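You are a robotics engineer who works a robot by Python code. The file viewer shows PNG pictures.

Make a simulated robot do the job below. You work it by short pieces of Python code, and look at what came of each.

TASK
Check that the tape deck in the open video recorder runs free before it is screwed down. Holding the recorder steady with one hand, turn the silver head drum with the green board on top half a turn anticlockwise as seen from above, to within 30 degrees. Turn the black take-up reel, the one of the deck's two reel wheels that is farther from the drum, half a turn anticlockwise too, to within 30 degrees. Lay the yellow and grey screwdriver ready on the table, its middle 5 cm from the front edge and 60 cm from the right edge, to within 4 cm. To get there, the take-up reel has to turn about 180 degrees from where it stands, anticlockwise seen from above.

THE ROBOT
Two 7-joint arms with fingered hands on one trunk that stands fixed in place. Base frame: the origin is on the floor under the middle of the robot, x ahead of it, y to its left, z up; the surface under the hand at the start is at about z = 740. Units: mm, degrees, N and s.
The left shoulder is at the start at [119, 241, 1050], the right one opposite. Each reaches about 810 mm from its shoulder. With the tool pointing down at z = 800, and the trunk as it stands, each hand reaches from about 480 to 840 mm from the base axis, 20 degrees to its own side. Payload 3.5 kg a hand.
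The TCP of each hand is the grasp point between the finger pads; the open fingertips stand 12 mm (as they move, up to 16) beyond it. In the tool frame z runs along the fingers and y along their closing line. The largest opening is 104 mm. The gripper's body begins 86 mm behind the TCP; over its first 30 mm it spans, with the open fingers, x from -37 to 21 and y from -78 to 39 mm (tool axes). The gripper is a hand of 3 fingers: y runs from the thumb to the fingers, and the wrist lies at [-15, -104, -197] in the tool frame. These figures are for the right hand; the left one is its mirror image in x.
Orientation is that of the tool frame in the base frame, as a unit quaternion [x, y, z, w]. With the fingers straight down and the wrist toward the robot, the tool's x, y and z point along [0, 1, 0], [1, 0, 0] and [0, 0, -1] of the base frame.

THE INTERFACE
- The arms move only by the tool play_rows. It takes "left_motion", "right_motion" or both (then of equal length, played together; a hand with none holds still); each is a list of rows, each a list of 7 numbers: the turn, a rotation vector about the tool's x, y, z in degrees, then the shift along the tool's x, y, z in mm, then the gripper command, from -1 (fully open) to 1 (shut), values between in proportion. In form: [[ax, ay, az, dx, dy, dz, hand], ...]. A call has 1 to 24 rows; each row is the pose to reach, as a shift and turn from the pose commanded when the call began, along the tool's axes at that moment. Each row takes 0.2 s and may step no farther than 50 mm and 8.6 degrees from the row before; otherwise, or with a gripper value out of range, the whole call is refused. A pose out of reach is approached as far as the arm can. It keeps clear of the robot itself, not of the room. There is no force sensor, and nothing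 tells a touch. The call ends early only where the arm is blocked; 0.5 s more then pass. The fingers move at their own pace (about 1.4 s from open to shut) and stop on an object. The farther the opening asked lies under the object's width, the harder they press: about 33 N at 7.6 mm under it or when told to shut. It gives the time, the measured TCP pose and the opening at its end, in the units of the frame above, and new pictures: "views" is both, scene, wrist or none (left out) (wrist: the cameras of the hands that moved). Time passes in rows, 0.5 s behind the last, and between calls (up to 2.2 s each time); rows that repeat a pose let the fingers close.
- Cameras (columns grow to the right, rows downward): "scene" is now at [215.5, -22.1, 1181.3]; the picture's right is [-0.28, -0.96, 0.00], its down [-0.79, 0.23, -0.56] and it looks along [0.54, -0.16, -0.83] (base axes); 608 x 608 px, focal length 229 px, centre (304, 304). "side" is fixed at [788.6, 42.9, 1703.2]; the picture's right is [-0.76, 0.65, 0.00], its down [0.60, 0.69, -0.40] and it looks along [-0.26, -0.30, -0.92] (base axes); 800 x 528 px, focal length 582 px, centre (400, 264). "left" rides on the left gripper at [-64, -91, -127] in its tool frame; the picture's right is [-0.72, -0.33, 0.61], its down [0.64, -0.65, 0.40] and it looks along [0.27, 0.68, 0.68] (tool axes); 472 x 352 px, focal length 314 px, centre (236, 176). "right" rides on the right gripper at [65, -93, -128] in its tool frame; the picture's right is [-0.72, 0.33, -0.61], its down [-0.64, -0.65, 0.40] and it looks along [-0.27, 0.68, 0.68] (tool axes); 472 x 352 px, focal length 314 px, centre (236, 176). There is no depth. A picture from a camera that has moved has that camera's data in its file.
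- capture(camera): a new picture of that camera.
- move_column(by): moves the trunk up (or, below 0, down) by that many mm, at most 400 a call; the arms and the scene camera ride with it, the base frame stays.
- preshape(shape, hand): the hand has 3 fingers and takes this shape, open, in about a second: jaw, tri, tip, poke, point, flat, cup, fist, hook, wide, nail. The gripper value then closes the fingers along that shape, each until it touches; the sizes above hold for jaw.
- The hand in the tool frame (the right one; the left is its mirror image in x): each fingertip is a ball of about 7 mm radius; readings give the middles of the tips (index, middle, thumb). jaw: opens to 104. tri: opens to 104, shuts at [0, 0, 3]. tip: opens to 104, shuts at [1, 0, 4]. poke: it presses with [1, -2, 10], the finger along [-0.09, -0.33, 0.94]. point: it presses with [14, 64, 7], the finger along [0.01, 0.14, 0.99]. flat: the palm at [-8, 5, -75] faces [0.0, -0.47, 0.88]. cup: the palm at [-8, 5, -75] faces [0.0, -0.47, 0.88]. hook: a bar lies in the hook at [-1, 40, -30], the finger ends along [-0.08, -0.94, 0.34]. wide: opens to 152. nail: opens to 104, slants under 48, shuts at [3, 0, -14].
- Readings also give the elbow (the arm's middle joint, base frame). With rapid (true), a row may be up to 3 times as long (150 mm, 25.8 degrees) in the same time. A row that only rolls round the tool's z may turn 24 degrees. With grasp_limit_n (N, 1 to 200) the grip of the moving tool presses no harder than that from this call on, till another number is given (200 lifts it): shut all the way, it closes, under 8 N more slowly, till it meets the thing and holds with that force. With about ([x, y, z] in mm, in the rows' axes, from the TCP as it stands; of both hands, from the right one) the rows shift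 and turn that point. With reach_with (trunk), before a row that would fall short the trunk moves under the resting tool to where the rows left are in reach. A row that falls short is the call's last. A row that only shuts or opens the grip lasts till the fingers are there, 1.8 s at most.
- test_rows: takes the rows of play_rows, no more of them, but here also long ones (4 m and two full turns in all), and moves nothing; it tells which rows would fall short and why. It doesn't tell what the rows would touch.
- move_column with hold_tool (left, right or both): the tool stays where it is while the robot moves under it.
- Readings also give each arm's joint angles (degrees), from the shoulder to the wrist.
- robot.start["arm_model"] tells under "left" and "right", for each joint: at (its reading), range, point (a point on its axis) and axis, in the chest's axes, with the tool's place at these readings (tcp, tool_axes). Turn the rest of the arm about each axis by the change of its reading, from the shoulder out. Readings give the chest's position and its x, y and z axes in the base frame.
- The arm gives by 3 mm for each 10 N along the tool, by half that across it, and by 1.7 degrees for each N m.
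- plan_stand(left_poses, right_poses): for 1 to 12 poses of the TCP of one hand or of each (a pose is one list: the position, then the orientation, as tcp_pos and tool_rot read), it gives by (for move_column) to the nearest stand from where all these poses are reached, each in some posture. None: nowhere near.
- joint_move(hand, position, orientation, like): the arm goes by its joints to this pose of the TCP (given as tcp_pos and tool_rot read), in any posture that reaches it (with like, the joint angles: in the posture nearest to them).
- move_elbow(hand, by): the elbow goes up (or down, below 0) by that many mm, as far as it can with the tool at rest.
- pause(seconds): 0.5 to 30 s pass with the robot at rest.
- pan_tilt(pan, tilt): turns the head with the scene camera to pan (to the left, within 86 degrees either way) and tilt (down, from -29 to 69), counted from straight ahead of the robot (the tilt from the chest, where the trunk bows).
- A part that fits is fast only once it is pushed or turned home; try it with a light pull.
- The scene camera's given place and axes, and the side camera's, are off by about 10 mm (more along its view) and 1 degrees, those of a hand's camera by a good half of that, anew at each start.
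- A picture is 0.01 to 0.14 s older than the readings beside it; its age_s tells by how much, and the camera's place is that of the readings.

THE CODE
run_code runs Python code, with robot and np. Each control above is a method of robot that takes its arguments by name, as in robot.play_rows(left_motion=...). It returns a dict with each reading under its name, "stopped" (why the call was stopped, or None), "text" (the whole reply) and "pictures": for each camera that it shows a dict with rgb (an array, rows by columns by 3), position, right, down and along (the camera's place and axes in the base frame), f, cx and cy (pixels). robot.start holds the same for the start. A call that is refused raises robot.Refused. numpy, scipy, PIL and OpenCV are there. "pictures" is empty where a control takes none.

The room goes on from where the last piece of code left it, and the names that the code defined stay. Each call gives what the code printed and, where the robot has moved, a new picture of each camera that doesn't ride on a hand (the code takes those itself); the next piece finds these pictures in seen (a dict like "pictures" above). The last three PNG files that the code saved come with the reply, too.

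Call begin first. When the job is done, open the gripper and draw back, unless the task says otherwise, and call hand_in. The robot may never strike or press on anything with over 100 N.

Request:
begin()

```text
The code runs in /workdir/runs/start0.
t: 0.0
left_tcp_pos: [526.0, 30.4, 1116.4]
left_tool_rot: [0.707, 0.707, 0.0, -0.001]
left_opening: 103.5
left_shape: jaw
left_fingertips: [[-6.1, 57.0, 2.7], [10.7, 59.5, 4.1], [0.3, -59.6, 2.2]]
left_joint angles: [124.7, 11.8, -60.1, 91.5, 70.7, -115.2, 70.5]
left_elbow: [400.6, 276.7, 1160.5]
right_tcp_pos: [418.7, -383.9, 1088.4]
right_tool_rot: [0.707, 0.707, 0.001, 0.0]
right_opening: 103.8
right_shape: jaw
right_fingertips: [[5.3, 57.6, 3.1], [-11.0, 58.5, 4.3], [0.2, -59.1, 2.0]]
right_joint angles: [32.5, 102.0, 28.0, 119.2, 103.2, -90.5, 34.2]
right_elbow: [120.1, -532.4, 1129.1]
trunk travel left (down, up): [-150.0, 604.0]
chest position: [99.9, 0.7, 1056.4]
chest axes: [[0.9606, 0.0002, -0.2779], [-0.0002, 1.0, 0.0], [0.2779, 0.0001, 0.9606]]
head pan, tilt: [-16.2, 55.7]
at 0 s; pictures: scene, side
```

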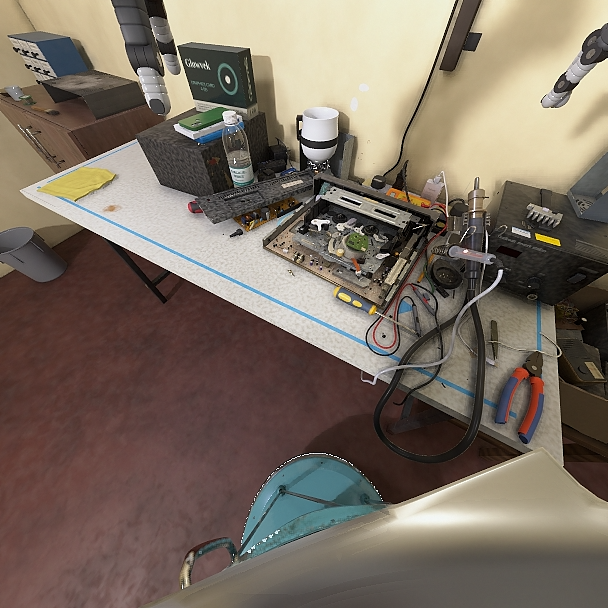

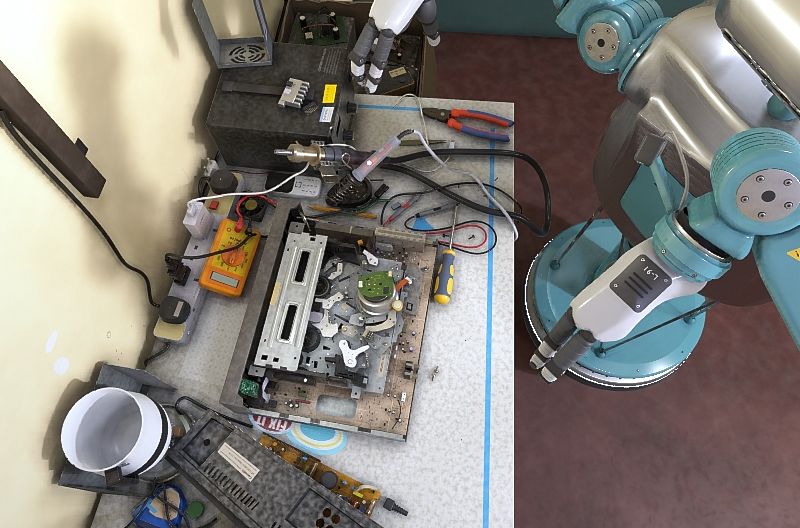

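```python
from PIL import Image
import cv2
print(robot.start.keys())
print(robot.start['text'])
print(robot.start['arm_model'])
P=robot.start['pictures']
for k,v in P.items():
    print(k,{a:(b if a!='rgb' else b.shape) for a,b in v.items()})
def crop(p,box,s,name):
    im=Image.fromarray(p['rgb'] if isinstance(p,dict) else p).crop(box)
    im=im.resize((int(im.width*s),int(im.height*s)),Image.BICUBIC); im.save(name)
crop(P['side'],(220,180,480,460),4,'a.png')
crop(P['scene'],(240,160,480,360),4,'b.png')
```

```text
dict_keys(['stopped', 'text', 't', 'left_tcp_pos', 'left_tool_rot', 'left_opening', 'left_shape', 'left_fingertips', 'left_joint angles', 'left_elbow', 'right_tcp_pos', 'right_tool_rot', 'right_opening', 'right_shape', 'right_fingertips', 'right_joint angles', 'right_elbow', 'trunk travel left (down, up)', 'chest position', 'chest axes', 'head pan, tilt', 'pictures', 'arm_model'])
t: 0.0
left_tcp_pos: [526.0, 30.4, 1116.4]
left_tool_rot: [0.707, 0.707, 0.0, -0.001]
left_opening: 103.5
left_shape: jaw
left_fingertips: [[-6.1, 57.0, 2.7], [10.7, 59.5, 4.1], [0.3, -59.6, 2.2]]
left_joint angles: [124.7, 11.8, -60.1, 91.5, 70.7, -115.2, 70.5]
left_elbow: [400.6, 276.7, 1160.5]
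right_tcp_pos: [418.7, -383.9, 1088.4]
right_tool_rot: [0.707, 0.707, 0.001, 0.0]
right_opening: 103.8
right_shape: jaw
right_fingertips: [[5.3, 57.6, 3.1], [-11.0, 58.5, 4.3], [0.2, -59.1, 2.0]]
right_joint angles: [32.5, 102.0, 28.0, 119.2, 103.2, -90.5, 34.2]
right_elbow: [120.1, -532.4, 1129.1]
trunk travel left (down, up): [-150.0, 604.0]
chest position: [99.9, 0.7, 1056.4]
chest axes: [[0.9606, 0.0002, -0.2779], [-0.0002, 1.0, 0.0], [0.2779, 0.0001, 0.9606]]
head pan, tilt: [-16.2, 55.7]
{'left': {'at': [124.67, 11.83, -60.05, 91.46, 70.71, -115.17, 70.48], 'range': [[-66.0, 170.0], [-23.0, 147.0], [-147.0, 147.0], [2.0, 144.0], [-164.0, 164.0], [-115.0, 115.0], [-172.0, 172.0]], 'point': [[20.0, 173.5, 0.0], [20.0, 240.5, 0.0], [92.8, 259.1, 50.4], [258.8, 278.0, 182.6], [267.7, 207.2, 243.3], [237.7, 45.8, 337.4], [281.7, 45.8, 304.4]], 'axis': [[0.0, -1.0, 0.0], [-0.5688, 0.0, 0.8224], [-0.805, -0.205, -0.5568], [0.5771, -0.4886, -0.6544], [0.1584, 0.853, -0.4972], [-0.5656, -0.3344, -0.7538], [-0.7998, -0.0002, 0.6002]], 'slides': [False, False, False, False, False, False, False], 'tcp': [392.8, 30.7, 176.9], 'tool_axes': [[-0.0003, 1.0, -0.0002], [0.9607, 0.0004, 0.2776], [0.2776, -0.0001, -0.9607]]}, 'right': {'at': [32.55, 102.01, 28.0, 119.18, 103.17, -90.55, 34.23], 'range': [[-66.0, 170.0], [-23.0, 147.0], [-147.0, 147.0], [2.0, 144.0], [-164.0, 164.0], [-115.0, 115.0], [-172.0, 172.0]], 'point': [[20.0, -173.5, 0.0], [20.0, -240.5, 0.0], [9.9, -329.0, 15.9], [0.5, -532.7, 77.6], [48.2, -505.8, 153.6], [140.8, -399.4, 279.9], [184.8, -399.4, 246.9]], 'axis': [[0.0, -1.0, 0.0], [-0.8429, 0.0, -0.538], [-0.1119, -0.9781, 0.1753], [-0.8604, 0.1837, 0.4754], [0.4887, 0.5621, 0.6672], [0.3369, -0.8271, 0.4499], [0.8001, -0.0004, -0.5999]], 'slides': [False, False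, False, False, False, False, False], 'tcp': [295.9, -384.4, 119.4], 'tool_axes': [[0.0006, 1.0, 0.0001], [0.9606, -0.0006, 0.2779], [0.2779, 0.0, -0.9606]]}}
scene {'position': array([ 215.5,  -22.1, 1181.3]), 'right': array([-0.278 , -0.9606,  0.    ]), 'down': array([-0.7939,  0.2298, -0.5629]), 'along': array([ 0.5407, -0.1565, -0.8265]), 'f': 229.0, 'cx': 304.0, 'cy': 304.0, 'age_s': 0.038, 'rgb': (608, 608, 3)}
right {'position': array([ 324.2, -319.6, 1214.9]), 'right': array([ 0.3243, -0.719 ,  0.6147]), 'down': array([-0.6531, -0.6402, -0.4044]), 'along': array([ 0.6844, -0.2703, -0.6772]), 'f': 313.8, 'cx': 236.0, 'cy': 176.0, 'age_s': 0.046, 'rgb': (352, 472, 3)}
left {'position': array([ 434.9,  -33.6, 1244.6]), 'right': array([-0.3259, -0.7193, -0.6136]), 'down': array([-0.6527,  0.6408, -0.4043]), 'along': array([ 0.684 ,  0.2687, -0.6782]), 'f': 313.8, 'cx': 236.0, 'cy': 176.0, 'age_s': 0.044, 'rgb': (352, 472, 3)}
side {'position': array([ 788.6,   42.9, 1703.2]), 'right': array([-0.7561,  0.6544,  0.    ]), 'down': array([ 0.5997,  0.6928, -0.4005]), 'along': array([-0.2621, -0.3028, -0.9163]), 'f': 581.7, 'cx': 400.0, 'cy': 264.0, 'age_s': 0.039, 'rgb': (528, 800, 3)}
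at 0 s; pictures: a.png, b.png
```

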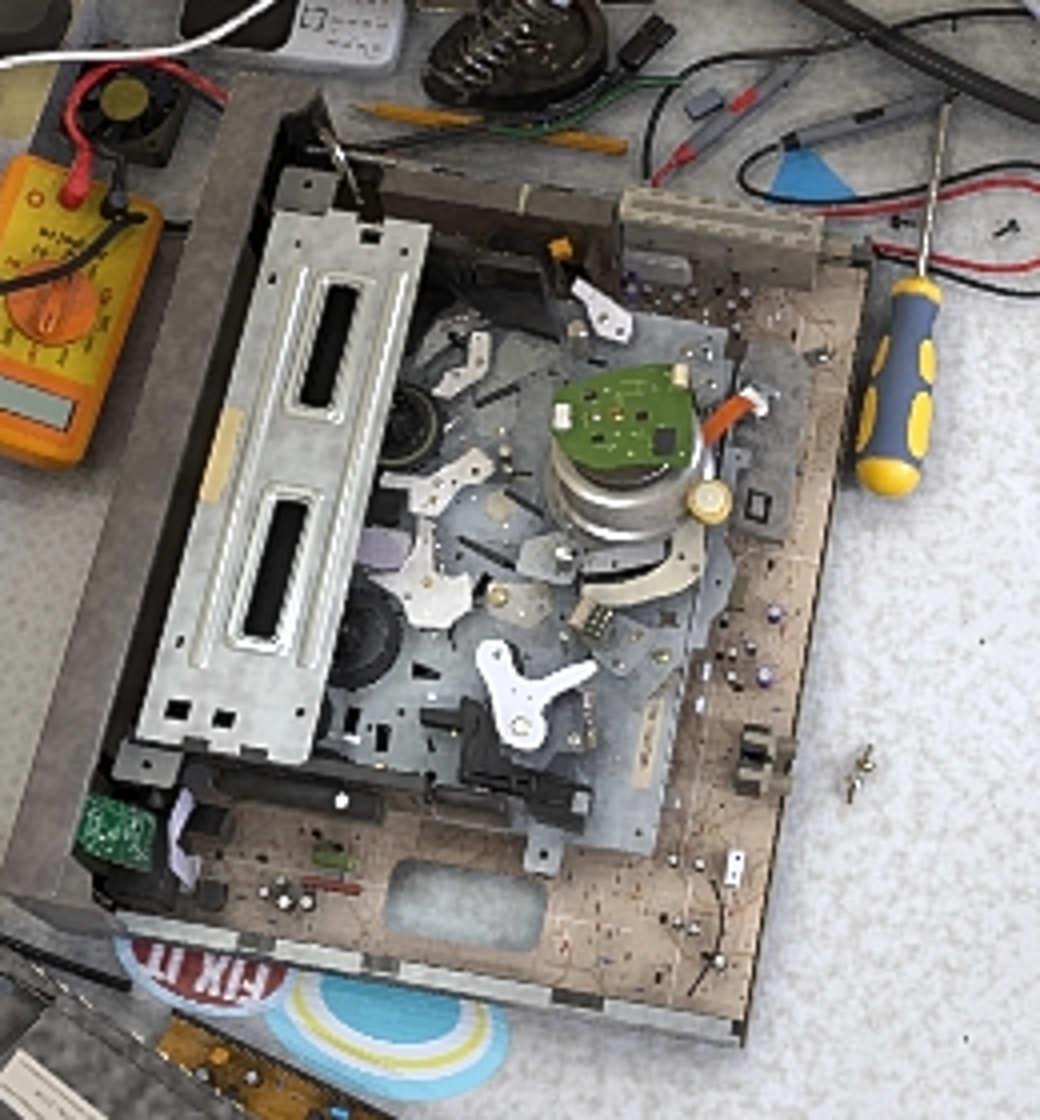

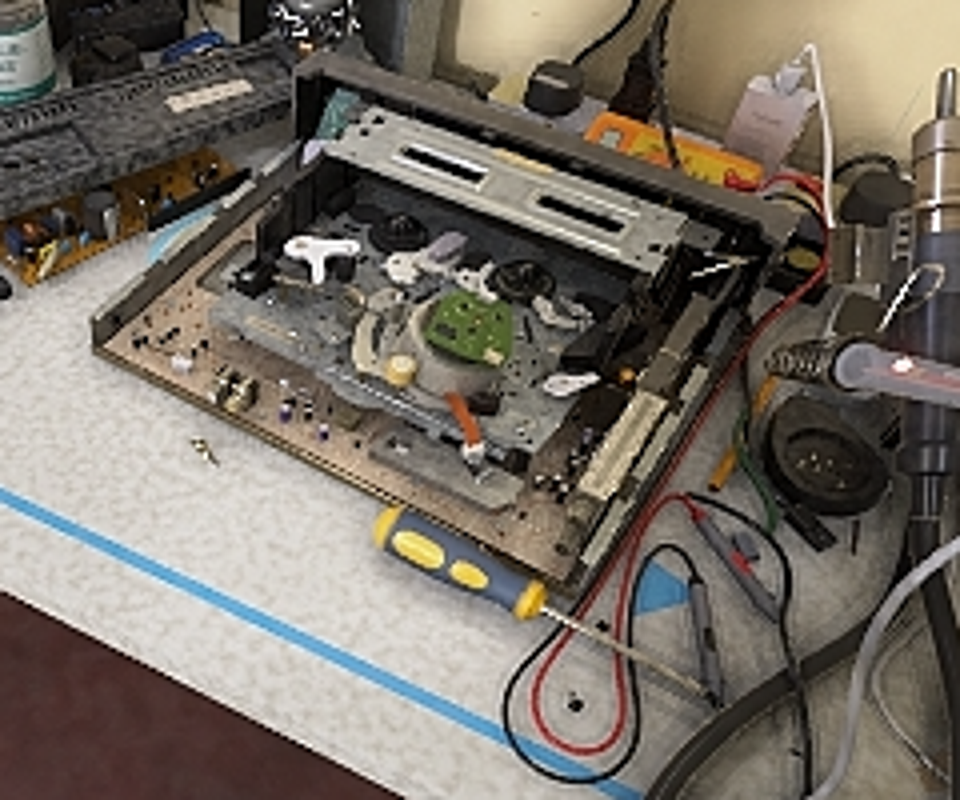

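```python
from scipy.spatial.transform import Rotation as R
np.set_printoptions(precision=1,suppress=True)
def ray(p,u,v):
    d=p['along']+p['right']*(u-p['cx'])/p['f']+p['down']*(v-p['cy'])/p['f']
    return np.array(p['position'],float),d/np.linalg.norm(d)
def onz(p,u,v,z):
    o,d=ray(p,u,v); return o+d*(z-o[2])/d[2]
def proj(p,X):
    q=np.array(X,float)-p['position']; 
    return np.array([p['cx']+p['f']*(q@p['right'])/(q@p['along']),p['cy']+p['f']*(q@p['down'])/(q@p['along'])])
def tri(*obs):
    A=np.zeros((3,3));b=np.zeros(3);rs=[]
    for p,u,v in obs:
        o,d=ray(p,u,v);M=np.eye(3)-np.outer(d,d);A+=M;b+=M@o;rs.append((o,M))
    X=np.linalg.solve(A,b)
    return X,[round(float(np.linalg.norm(M@(X-o))),1) for o,M in rs]
S0=P['side'];C0=P['scene']
sa=lambda x,y:(S0,220+x/4,180+y/4)
sb=lambda x,y:(C0,240+x/4,160+y/4)
pts={'drumtop':((618,415),(470,328)),'reelL':((345,635),(398,232)),'reelR':((398,425),(523,280)),'sd_end':((888,478),(385,528)),'sd_neck':((918,288),(535,600)),'sd_tip':((947,103),(715,700)),
'cornerFL':((742,1043),(95,352)),'brass':((860,772),(204,450)),'yellowroller':((709,498),(400,366)),'whitelever':((520,722),(318,248)),'barL':((310,765),(318,155)),'barR':((432,226),(655,275))}
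for k,(a,b) in pts.items(): print(k,*tri(sa(*a),sb(*b)))
for n,(u,v) in {'edge1':(514,103),'edge2':(514,527),'redge':(355,95)}.items(): print(n,onz(S0,u,v,740))
for n,(u,v) in {'c1':(21,191),'c2':(563,467),'c3':(553,305),'c4':(300,335)}.items(): print(n,onz(C0,u,v,740))
crop(P['left'],(0,0,472,352),2,'a.png');crop(P['right'],(0,0,472,352),2,'b.png')
```

```text
drumtop [ 588.2 -255.8  816.9] [5.1, 5.1]
reelL [ 727.1 -267.   784.8] [6.7, 6.7]
reelR [ 653.6 -326.2  786. ] [7.7, 7.7]
sd_end [ 505.2 -177.9  756. ] [6.0, 6.0]
sd_neck [ 433.9 -236.   760. ] [7.3, 7.3]
sd_tip [ 355.8 -298.9  755.5] [8.4, 8.4]
cornerFL [708.5 -43.1 747.3] [6.7, 6.7]
brass [600.  -92.6 748. ] [6.7, 6.7]
yellowroller [ 580.8 -208.9  805.4] [6.7, 6.7]
whitelever [ 697.3 -191.8  806.3] [11.7, 11.7]
barL [ 771.3 -221.   824.4] [6.1, 6.1]
barR [ 592.3 -373.   825. ] [8.0, 8.0]
edge1 [  99.5 -395.1  740. ]
edge2 [666.5 164.6 740. ]
redge [ 333.7 -625.   740. ]
c1 [1241.7  715.5  740. ]
c2 [  93.7 -410.3  740. ]
c3 [ 340.6 -660.9  740. ]
c4 [429.7 -75.2 740. ]
at 0 s; pictures: a.png, b.png
```

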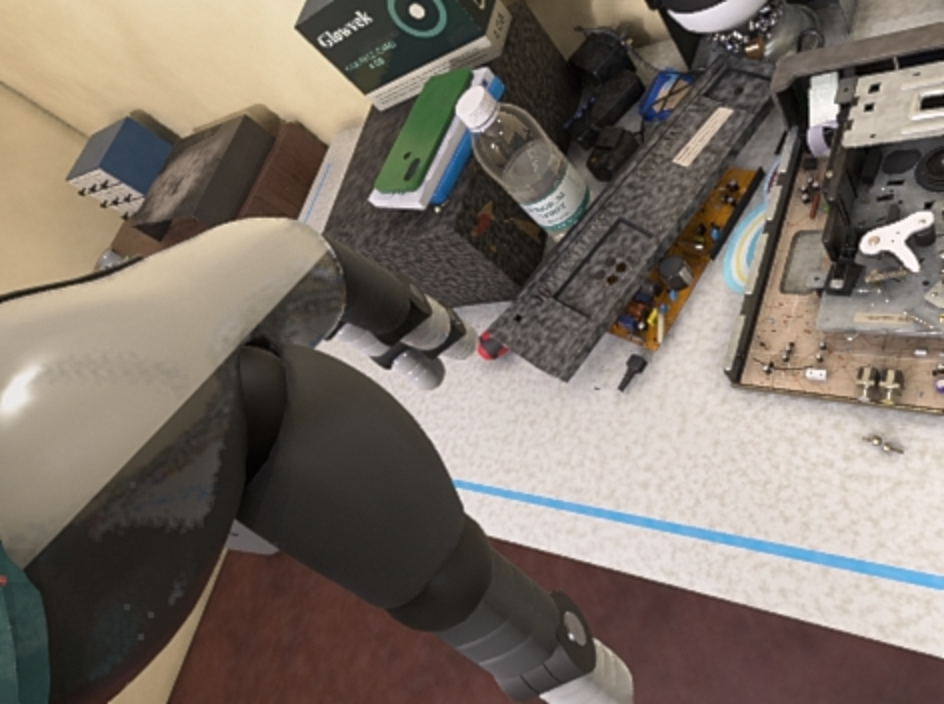

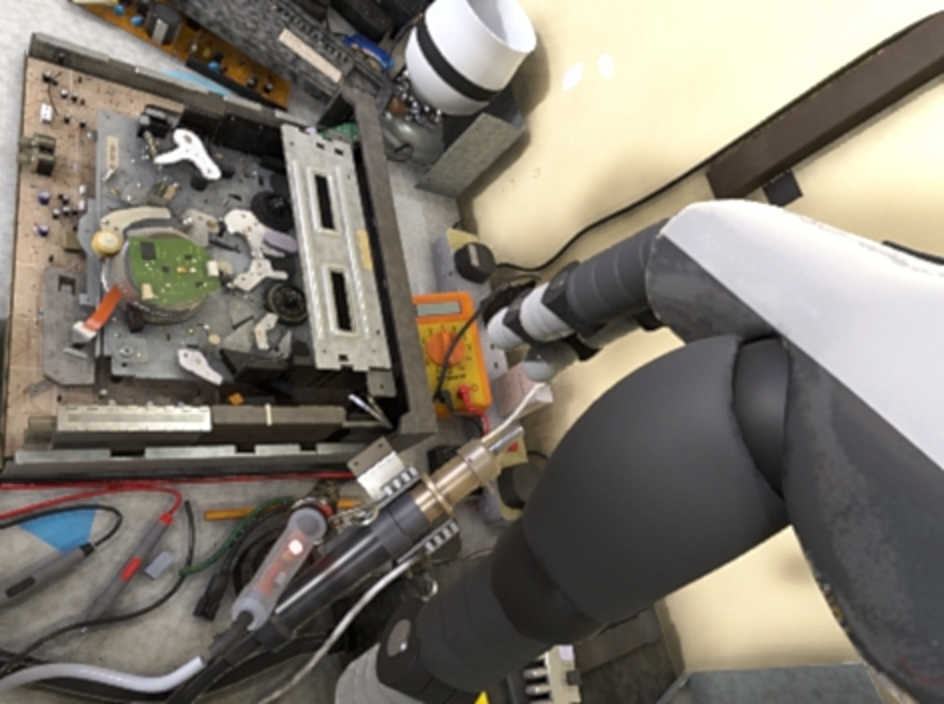

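```python
RC0=P['right'];LC0=P['left']
print('nozzle',tri((S0,275,152),(C0,477,178),(RC0,262,215)))
print('iron end',tri((S0,400,138),(C0,494,260),(RC0,122,308)))
print('mug',tri((S0,108,430),(C0,320,114),(RC0,240,10)))
print('bottlecap',tri((C0,229,116),(LC0,238,51)))
print('wallarm end',tri((S0,95,188),(C0,447,68),(RC0,358,93)))
print('hand L',tri((S0,549,375),(C0,161,106)))
ST={'last':robot.start}
CMD={}
def pose(h,r=None):
    r=r or ST['last']
    return np.array(r[h+'_tcp_pos'],float),R.from_quat(r[h+'_tool_rot'])
def sync(h): CMD[h]=pose(h)
sync('left');sync('right')
GR={'left':-1.0,'right':-1.0}
def down(yaw=0,pitch=0,roll=0):
    # yaw about base z; pitch>0: fingers point forward (along tool y heading); roll>0: fingers point to the tool's +x (left)
    R0=R.from_matrix(np.array([[0,1,0],[1,0,0],[0,0,-1]]).T)
    return R.from_euler('z',yaw,degrees=True)*R.from_euler('y',-pitch,degrees=True)*R.from_euler('x',roll,degrees=True)*R0
def rel(h,p,r,g):
    p0,r0=CMD[h]
    return list((r0.inv()*r).as_rotvec(degrees=True))+list(r0.inv().apply(np.array(p)-p0))+[float(g)]
def interp(p0,r0,p1,r1,step=30,astep=6,n=None):
    dv=(r0.inv()*r1).as_rotvec()
    if n is None: n=max(1,int(np.ceil(max(np.linalg.norm(p1-p0)/step,np.degrees(np.linalg.norm(dv))/astep))))
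    return [(p0+(p1-p0)*t,r0*R.from_rotvec(dv*t)) for t in np.arange(1,n+1)/n]
def show(r,h):
    p,q=pose(h,r); pc,qc=CMD[h]
    print(h,'t',r['t'],'pos',p,'err',p-pc,'aerr',round(np.degrees((qc.inv()*q).magnitude()),1),'open',r[h+'_opening'],'J',r[h+'_joint angles'],'stop',r['stopped'])
def play(h,poses,g=None,views='none',quiet=False,**kw):
    if g is None: g=GR[h]
    gs=g if hasattr(g,'__len__') else [g]*len(poses)
    for i in range(0,len(poses),24):
        ch=poses[i:i+24]
        rows=[rel(h,p,r,gg) for (p,r),gg in zip(ch,gs[i:i+24])]
        last=i+24>=len(poses)
        a=dict(kw); a[h+'_motion']=rows
        if last and views!='none': a['views']=views
        r=robot.play_rows(**a); ST['last']=r
        CMD[h]=(np.array(ch[-1][0],float),ch[-1][1]); GR[h]=gs[i:i+24][-1]
        if r['stopped']:
            print('STOPPED',r['text']); show(r,h); sync(h); return r
    if not quiet: show(r,h)
    return r
def go(h,p=None,r=None,g=None,step=30,astep=6,hold=0,**kw):
    p0,r0=CMD[h]
    p=p0 if p is None else np.array(p,float); r=r0 if r is None else r
    ps=interp(p0,r0,p,r,step,astep); ps+= [ps[-1]]*hold
    return play(h,ps,g,**kw)
def test(h,poses):
    r=robot.test_rows(**{h+'_motion':[rel(h,p,q,GR[h]) for p,q in poses]}); return r['text']
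def cap(c):
    r=robot.capture(camera=c); return r['pictures'][c]
print(down().as_quat(), down(0,20).apply([0,0,1]), down(0,0,20).apply([0,0,1]))
print(test('right',[(np.array([520,-250,1000.]),down(-20)),(np.array([620,-220,930.]),down(-28)),(np.array([700,-240,880.]),down(-28))]))
```

```text
nozzle (array([ 585.6, -493.4,  932.4]), [7.1, 10.0, 3.4])
iron end (array([ 403.9, -402.7,  899.9]), [7.1, 11.4, 6.2])
mug (array([ 999.7, -286.9,  930.8]), [7.1, 15.6, 13.6])
bottlecap (array([896.3, -33.8, 988.7]), [4.6, 4.6])
wallarm end (array([ 825.9, -519.7, 1049.4]), [6.6, 12.4, 6.8])
hand L (array([ 578.8,   41.2, 1093.2]), [0.1, 0.1])
[0.7 0.7 0.  0. ] [ 0.3  0.  -0.9] [ 0.   0.3 -0.9]
every row is in reach
right fingertips at the last pose, as now bent (base frame): [[753.0, -263.0, 876.0], [745.0, -278.0, 875.0], [647.0, -213.0, 877.0]]
at 0 s; pictures: scene, side
```

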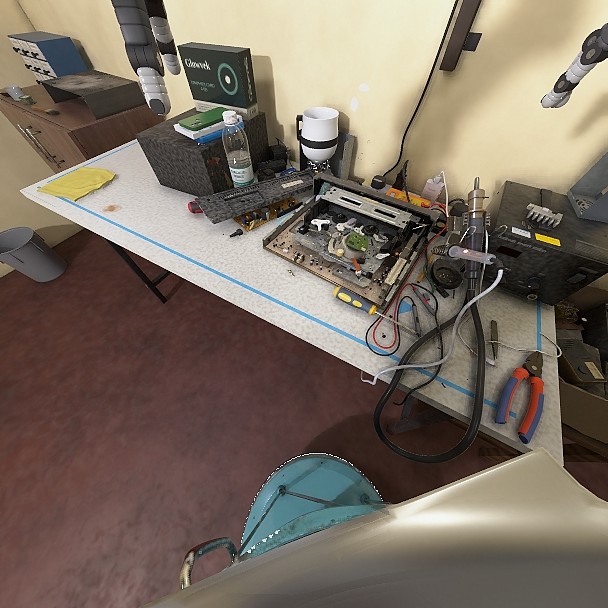

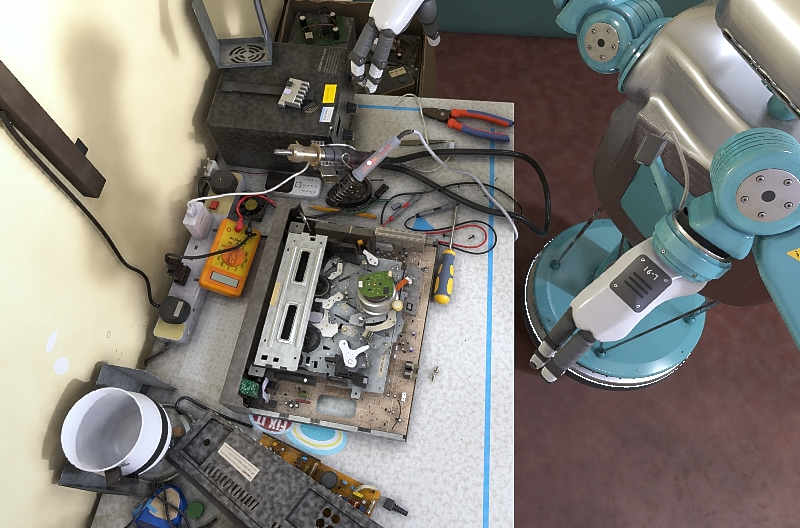

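```python
CAM={'right':(np.array([65,-93,-128.]),np.array([-0.72,0.33,-0.61]),np.array([-0.64,-0.65,0.40]),np.array([-0.27,0.68,0.68])),
     'left':(np.array([-64,-91,-127.]),np.array([-0.72,-0.33,0.61]),np.array([0.64,-0.65,0.40]),np.array([0.27,0.68,0.68]))}
def lookpos(h,X,r,dist,px):
    o,ri,dn,al=CAM[h]
    d=al+ri*(px[0]-236)/314+dn*(px[1]-176)/314; d/=np.linalg.norm(d)
    return np.array(X)-r.apply(o+d*dist)
V={}
def snap(h,name,s=2.5,fn=None):
    p=cap(h); p['tcp']=pose(h) if h in CMD else None; V[name]=p
    crop(p,(0,0,p['rgb'].shape[1],p['rgb'].shape[0]),s,fn or name+'.png'); return p
r=down(-20,-5)
p=lookpos('right',[640,-240,790],r,330,(130,130)); print(p)
print(test('right',[(np.array([480,-280,1050.]),down(-10)),(p,r)]))
```

```text
[ 515.3 -285.9  928.2]
every row is in reach
right fingertips at the last pose, as now bent (base frame): [[570.0, -301.0, 920.0], [565.0, -317.0, 919.0], [459.0, -266.0, 931.0]]
at 0 s; pictures: scene, side
```

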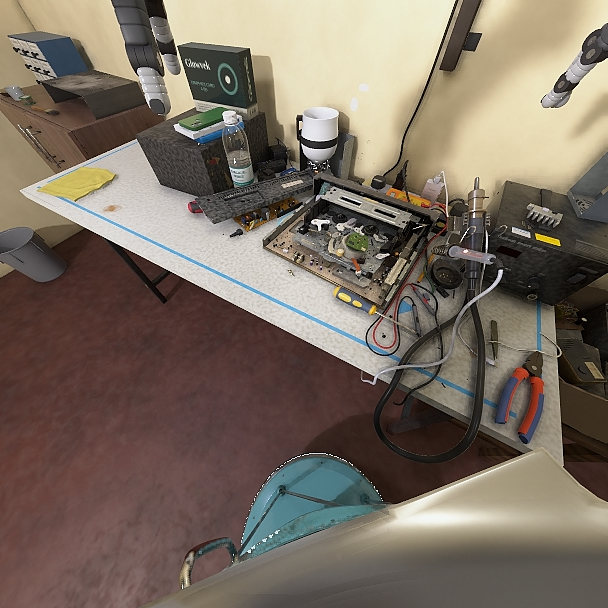

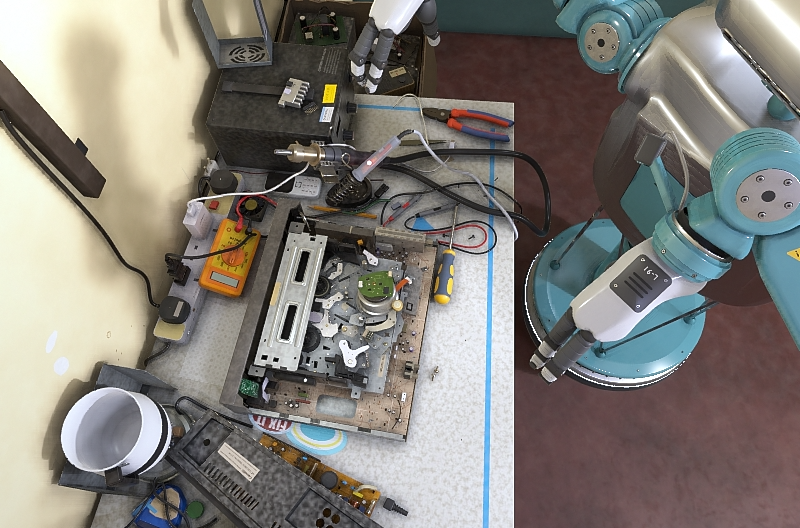

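```python
go('right',[500,-280,1050],down(-10))
go('right',p,r,hold=2)
print(ST['last']['text'])
snap('right','r1')
```

```text
right t 1.6 pos [ 499.1 -282.4 1049.6] err [-0.9 -2.4 -0.4] aerr 0.3 open 103.6 J [6.2, 131.5, 33.4, 119.9, 101.9, -64.6, 63.1] stop None
right t 3.2 pos [ 513.1 -286.9  928.6] err [-2.2 -1.   0.4] aerr 0.2 open 103.6 J [-10.7, 133.1, 29.6, 124.5, 85.3, -59.2, 85.7] stop None
t: 3.2
left_tcp_pos: [526.4, 30.4, 1116.1]
left_tool_rot: [0.707, 0.707, 0.0, -0.001]
left_opening: 103.5
left_shape: jaw
left_fingertips: [[-6.1, 57.0, 2.7], [10.7, 59.5, 4.1], [0.3, -59.6, 2.2]]
left_joint angles: [124.5, 11.9, -60.1, 91.6, 70.6, -115.1, 70.5]
left_elbow: [401.4, 274.6, 1160.9]
right_tcp_pos: [513.1, -286.9, 928.6]
right_tool_rot: [0.819, 0.572, -0.026, -0.036]
right_opening: 103.6
right_shape: jaw
right_fingertips: [[5.3, 57.6, 3.1], [-11.0, 58.5, 4.3], [0.2, -59.1, 2.0]]
right_joint angles: [-10.7, 133.1, 29.6, 124.5, 85.3, -59.2, 85.7]
right_elbow: [239.2, -450.0, 1231.3]
right joints allow a turn about the tool's z of: [90.0, -180.0]
trunk travel left (down, up): [-150.0, 604.0]
chest position: [100.1, -0.9, 1056.1]
chest axes: [[0.9608, 0.0, -0.2771], [0.0, 1.0, 0.0001], [0.2771, -0.0001, 0.9608]]
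head pan, tilt: [-16.2, 55.7]
at 3 s; pictures: scene, side, r1.png
```

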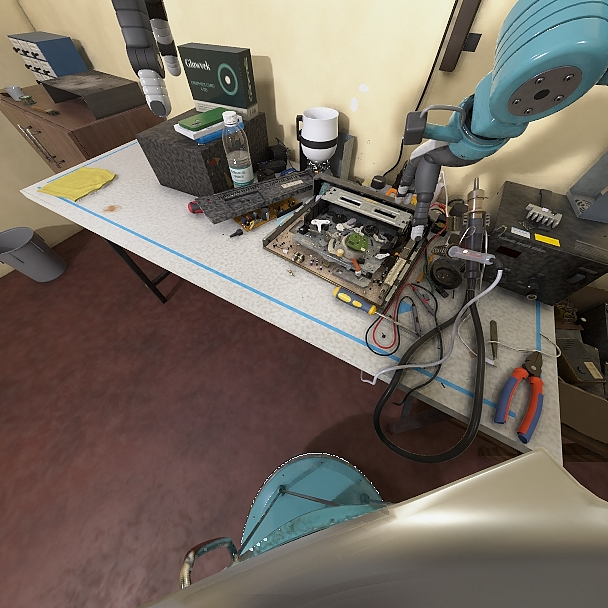

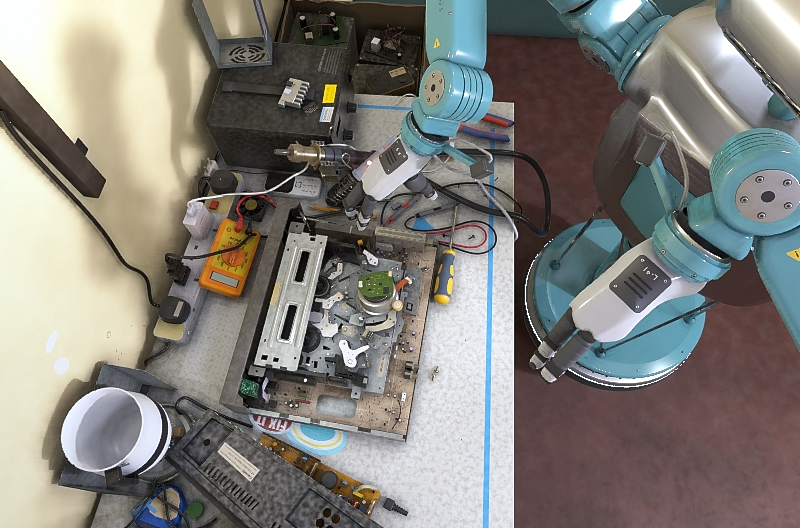

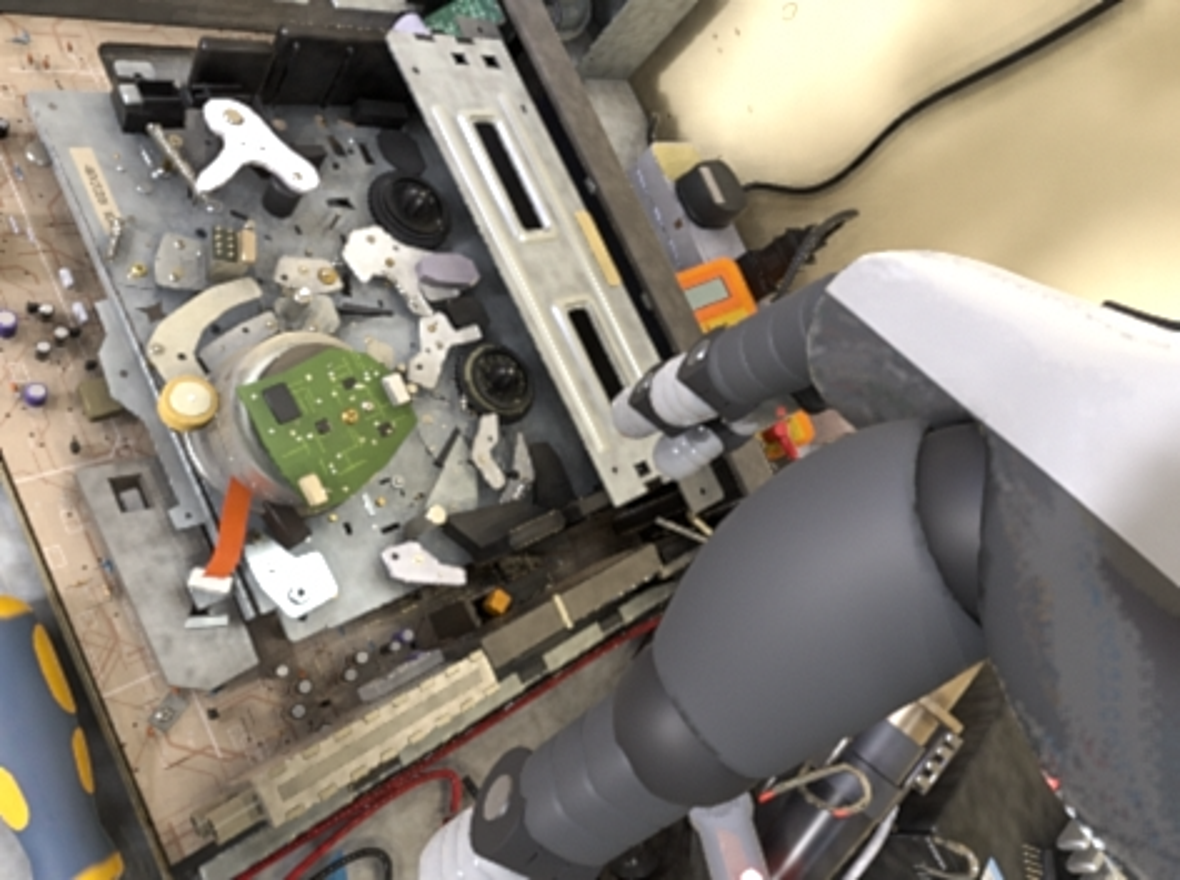

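```python
r=down(-30,-8)
p=lookpos('right',[588,-256,815],r,230,(150,150)); print(p)
go('right',p,r,hold=2); snap('right','r2')
r=down(-35,-5)
p=lookpos('right',[727,-267,785],r,260,(170,130)); print(p)
go('right',p+[0,0,10],r)
go('right',p,r,hold=2); snap('right','r3')
```

```text
[ 521.5 -287.6  873.8]
right t 4.2 pos [ 520.9 -287.8  873.5] err [-0.6 -0.2 -0.3] aerr 0.2 open 103.6 J [-21.7, 135.3, 31.5, 122.4, 80.2, -61.0, 99.7] stop None
[ 628.2 -269.5  853.4]
right t 5.5 pos [ 629.3 -269.4  861.8] err [ 1.1  0.1 -1.6] aerr 0.4 open 103.6 J [-44.0, 143.2, 49.9, 95.8, 78.6, -67.3, 94.5] stop None
right t 6.3 pos [ 627.5 -270.8  852.5] err [-0.7 -1.3 -0.9] aerr 0.3 open 103.6 J [-44.8, 143.2, 49.3, 96.5, 77.3, -66.4, 95.9] stop None
at 6 s; pictures: scene, side, r2.png, r3.png
```

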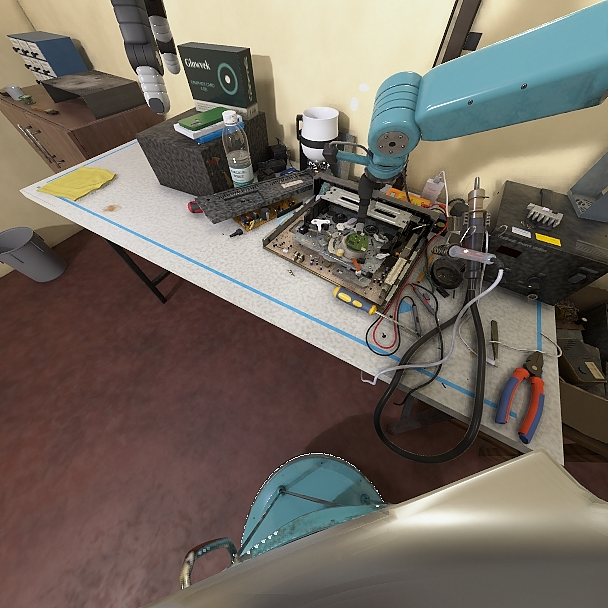

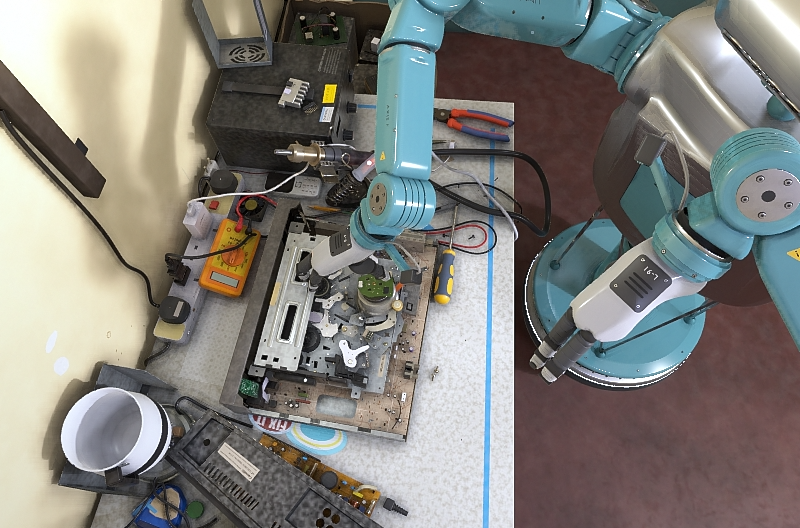

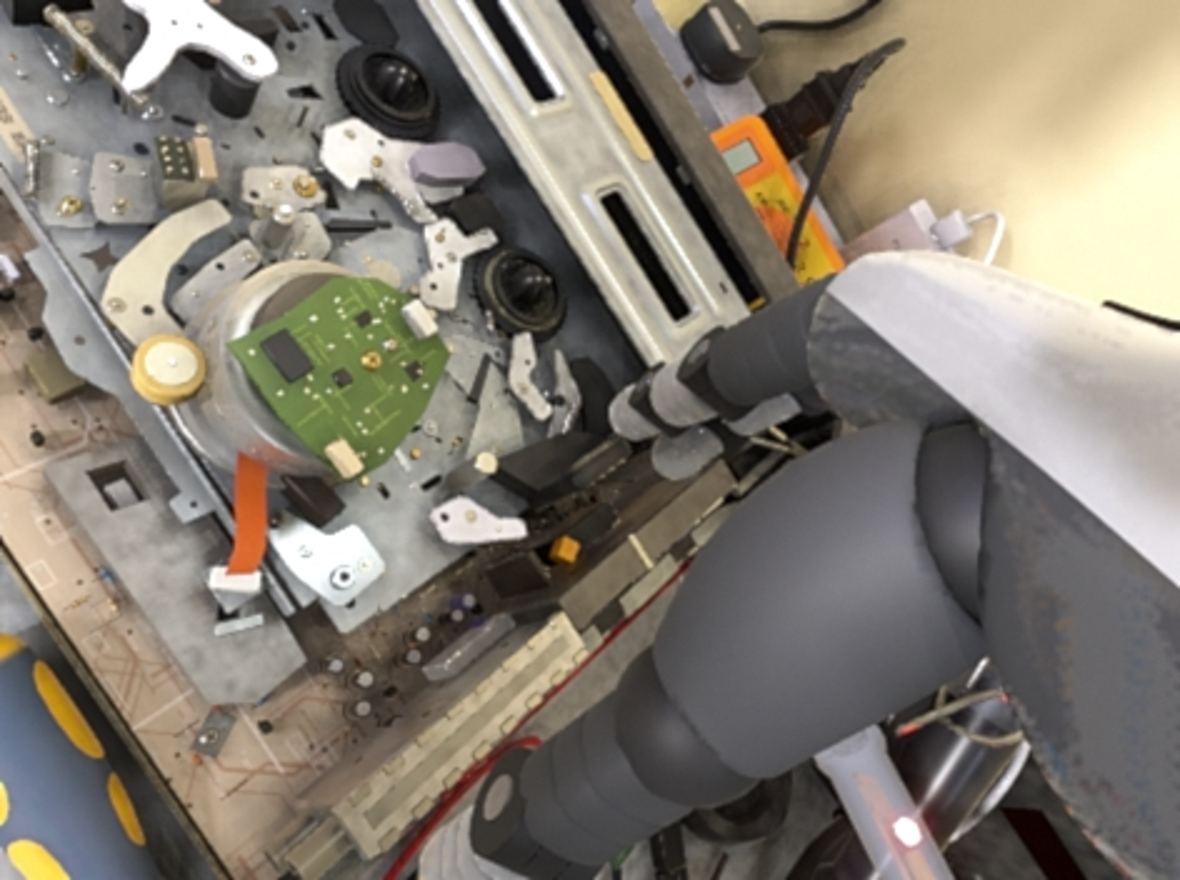

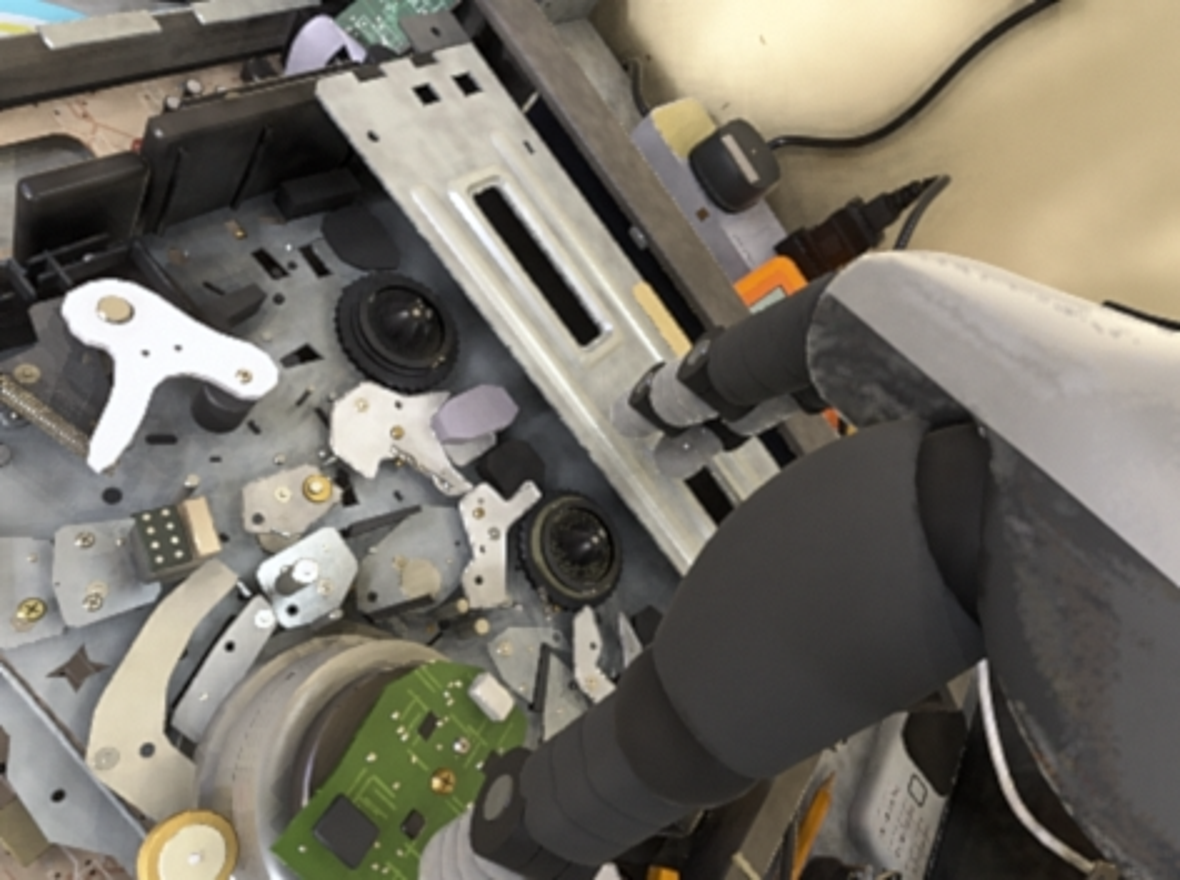

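```python
def zoom(p,c,half,s,name=None,gamma=1.0):
    if len(c)==3: c=proj(p,c)
    x0=int(round(c[0]-half));y0=int(round(c[1]-half))
    a=p['rgb'].astype(float)/255
    a=(a**gamma*255).astype(np.uint8)
    im=Image.fromarray(a).crop((x0,y0,x0+2*half,y0+2*half)).resize((int(2*half*s),int(2*half*s)),Image.BICUBIC)
    if name: im.save(name)
    return im,(x0,y0)
def hcat(ims,name):
    W=sum(i.width for i in ims);H=max(i.height for i in ims);o=Image.new('RGB',(W,H));x=0
    for i in ims:o.paste(i,(x,0));x+=i.width
    o.save(name)
go('right',CMD['right'][0]+[0,0,30])
r=down(-70,-5)
p=lookpos('right',[727,-267,785],r,260,(170,130)); print(p)
p[2]=max(p[2],865)
print(test('right',[(p,r)]))
hcat([zoom(V['r3'],(160,132),40,8,gamma=0.5)[0],zoom(V['r2'],(156,40),40,8,gamma=0.5)[0]],'a.png')
```

```text
right t 7.0 pos [ 627.6 -271.2  881.8] err [-0.6 -1.7 -1.6] aerr 0.2 open 103.6 J [-45.5, 141.1, 55.2, 95.9, 77.7, -71.6, 92.4] stop None
[ 644.6 -212.4  853.4]
right hand would fall short: row 1 (row 1: joint 1, 2 at its end (1 is at the shoulder); short by 28.0 mm and 14.0 degrees; another posture of the arm reaches the last pose; with reach_with the robot looks for a place from which the rows are in reach)
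right fingertips at the last pose, as now bent (base frame): [[668.0, -265.0, 856.0], [653.0, -272.0, 855.0], [623.0, -158.0, 867.0]]
at 7 s; pictures: scene, side, a.png
```

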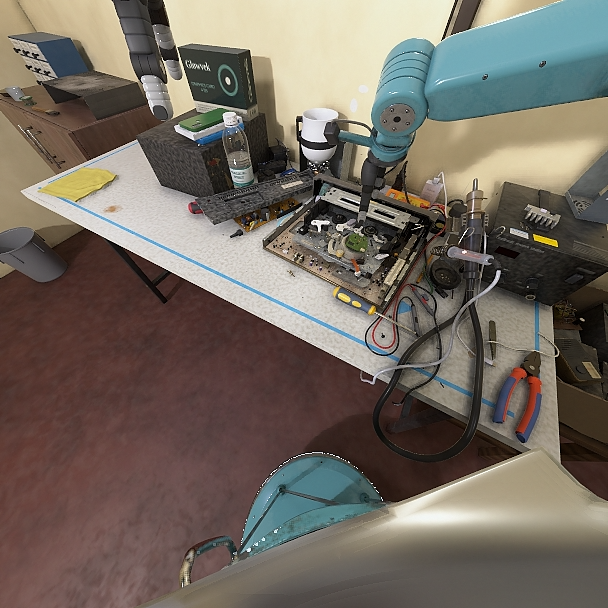

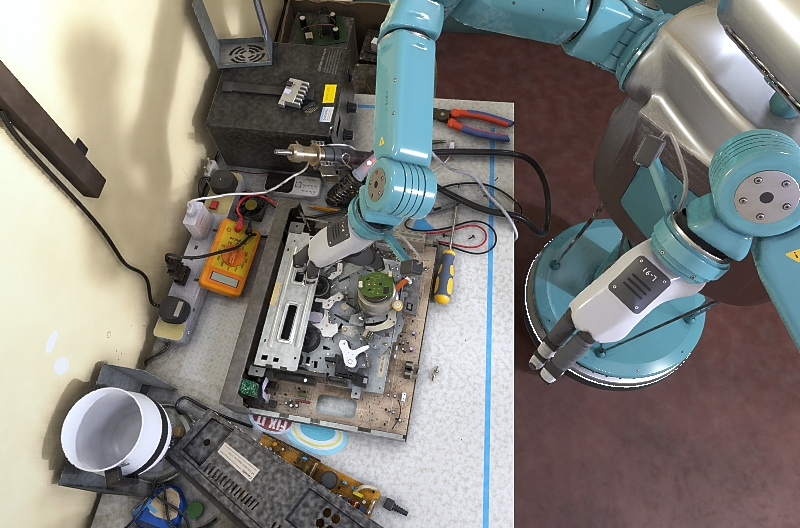

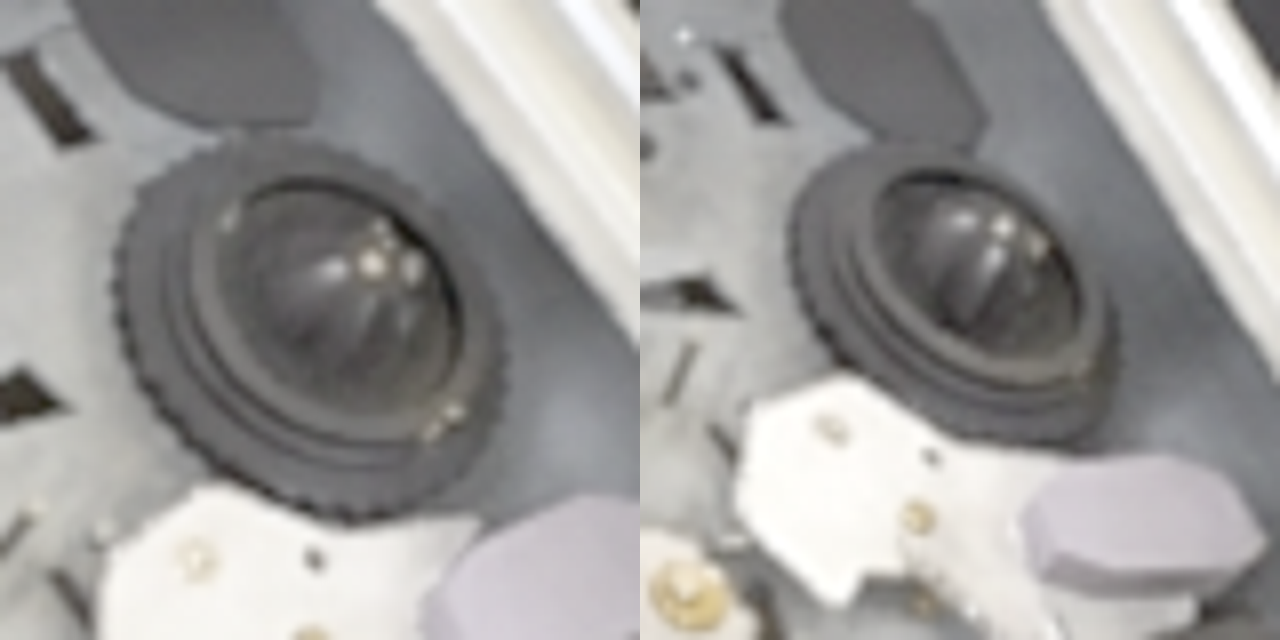

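```python
r=robot.move_column(by=150); ST['last']=r; print(r['text']); sync('left'); sync('right')
```

```text
t: 9.5
left_tcp_pos: [527.1, 30.2, 1265.6]
left_tool_rot: [0.707, 0.707, 0.0, 0.0]
left_opening: 103.5
left_shape: jaw
left_fingertips: [[-6.1, 57.0, 2.7], [10.7, 59.5, 4.1], [0.3, -59.6, 2.2]]
left_joint angles: [109.6, 6.5, -53.3, 80.0, 56.6, -115.0, 57.7]
left_elbow: [354.3, 252.9, 1286.2]
right_tcp_pos: [626.4, -269.3, 1031.6]
right_tool_rot: [0.886, 0.461, -0.023, -0.039]
right_opening: 103.6
right_shape: jaw
right_fingertips: [[5.3, 57.6, 3.1], [-11.0, 58.5, 4.3], [0.2, -59.1, 2.0]]
right_joint angles: [-61.1, 146.8, 60.8, 79.2, 78.9, -71.2, 82.9]
right_elbow: [315.0, -386.5, 1289.6]
trunk travel left (down, up): [-300.0, 454.0]
chest position: [45.4, -0.5, 1206.0]
chest axes: [[0.9919, 0.0, -0.1273], [0.0, 1.0, 0.0], [0.1273, 0.0, 0.9919]]
head pan, tilt: [-16.2, 55.7]
at 10 s; pictures: scene, side
```

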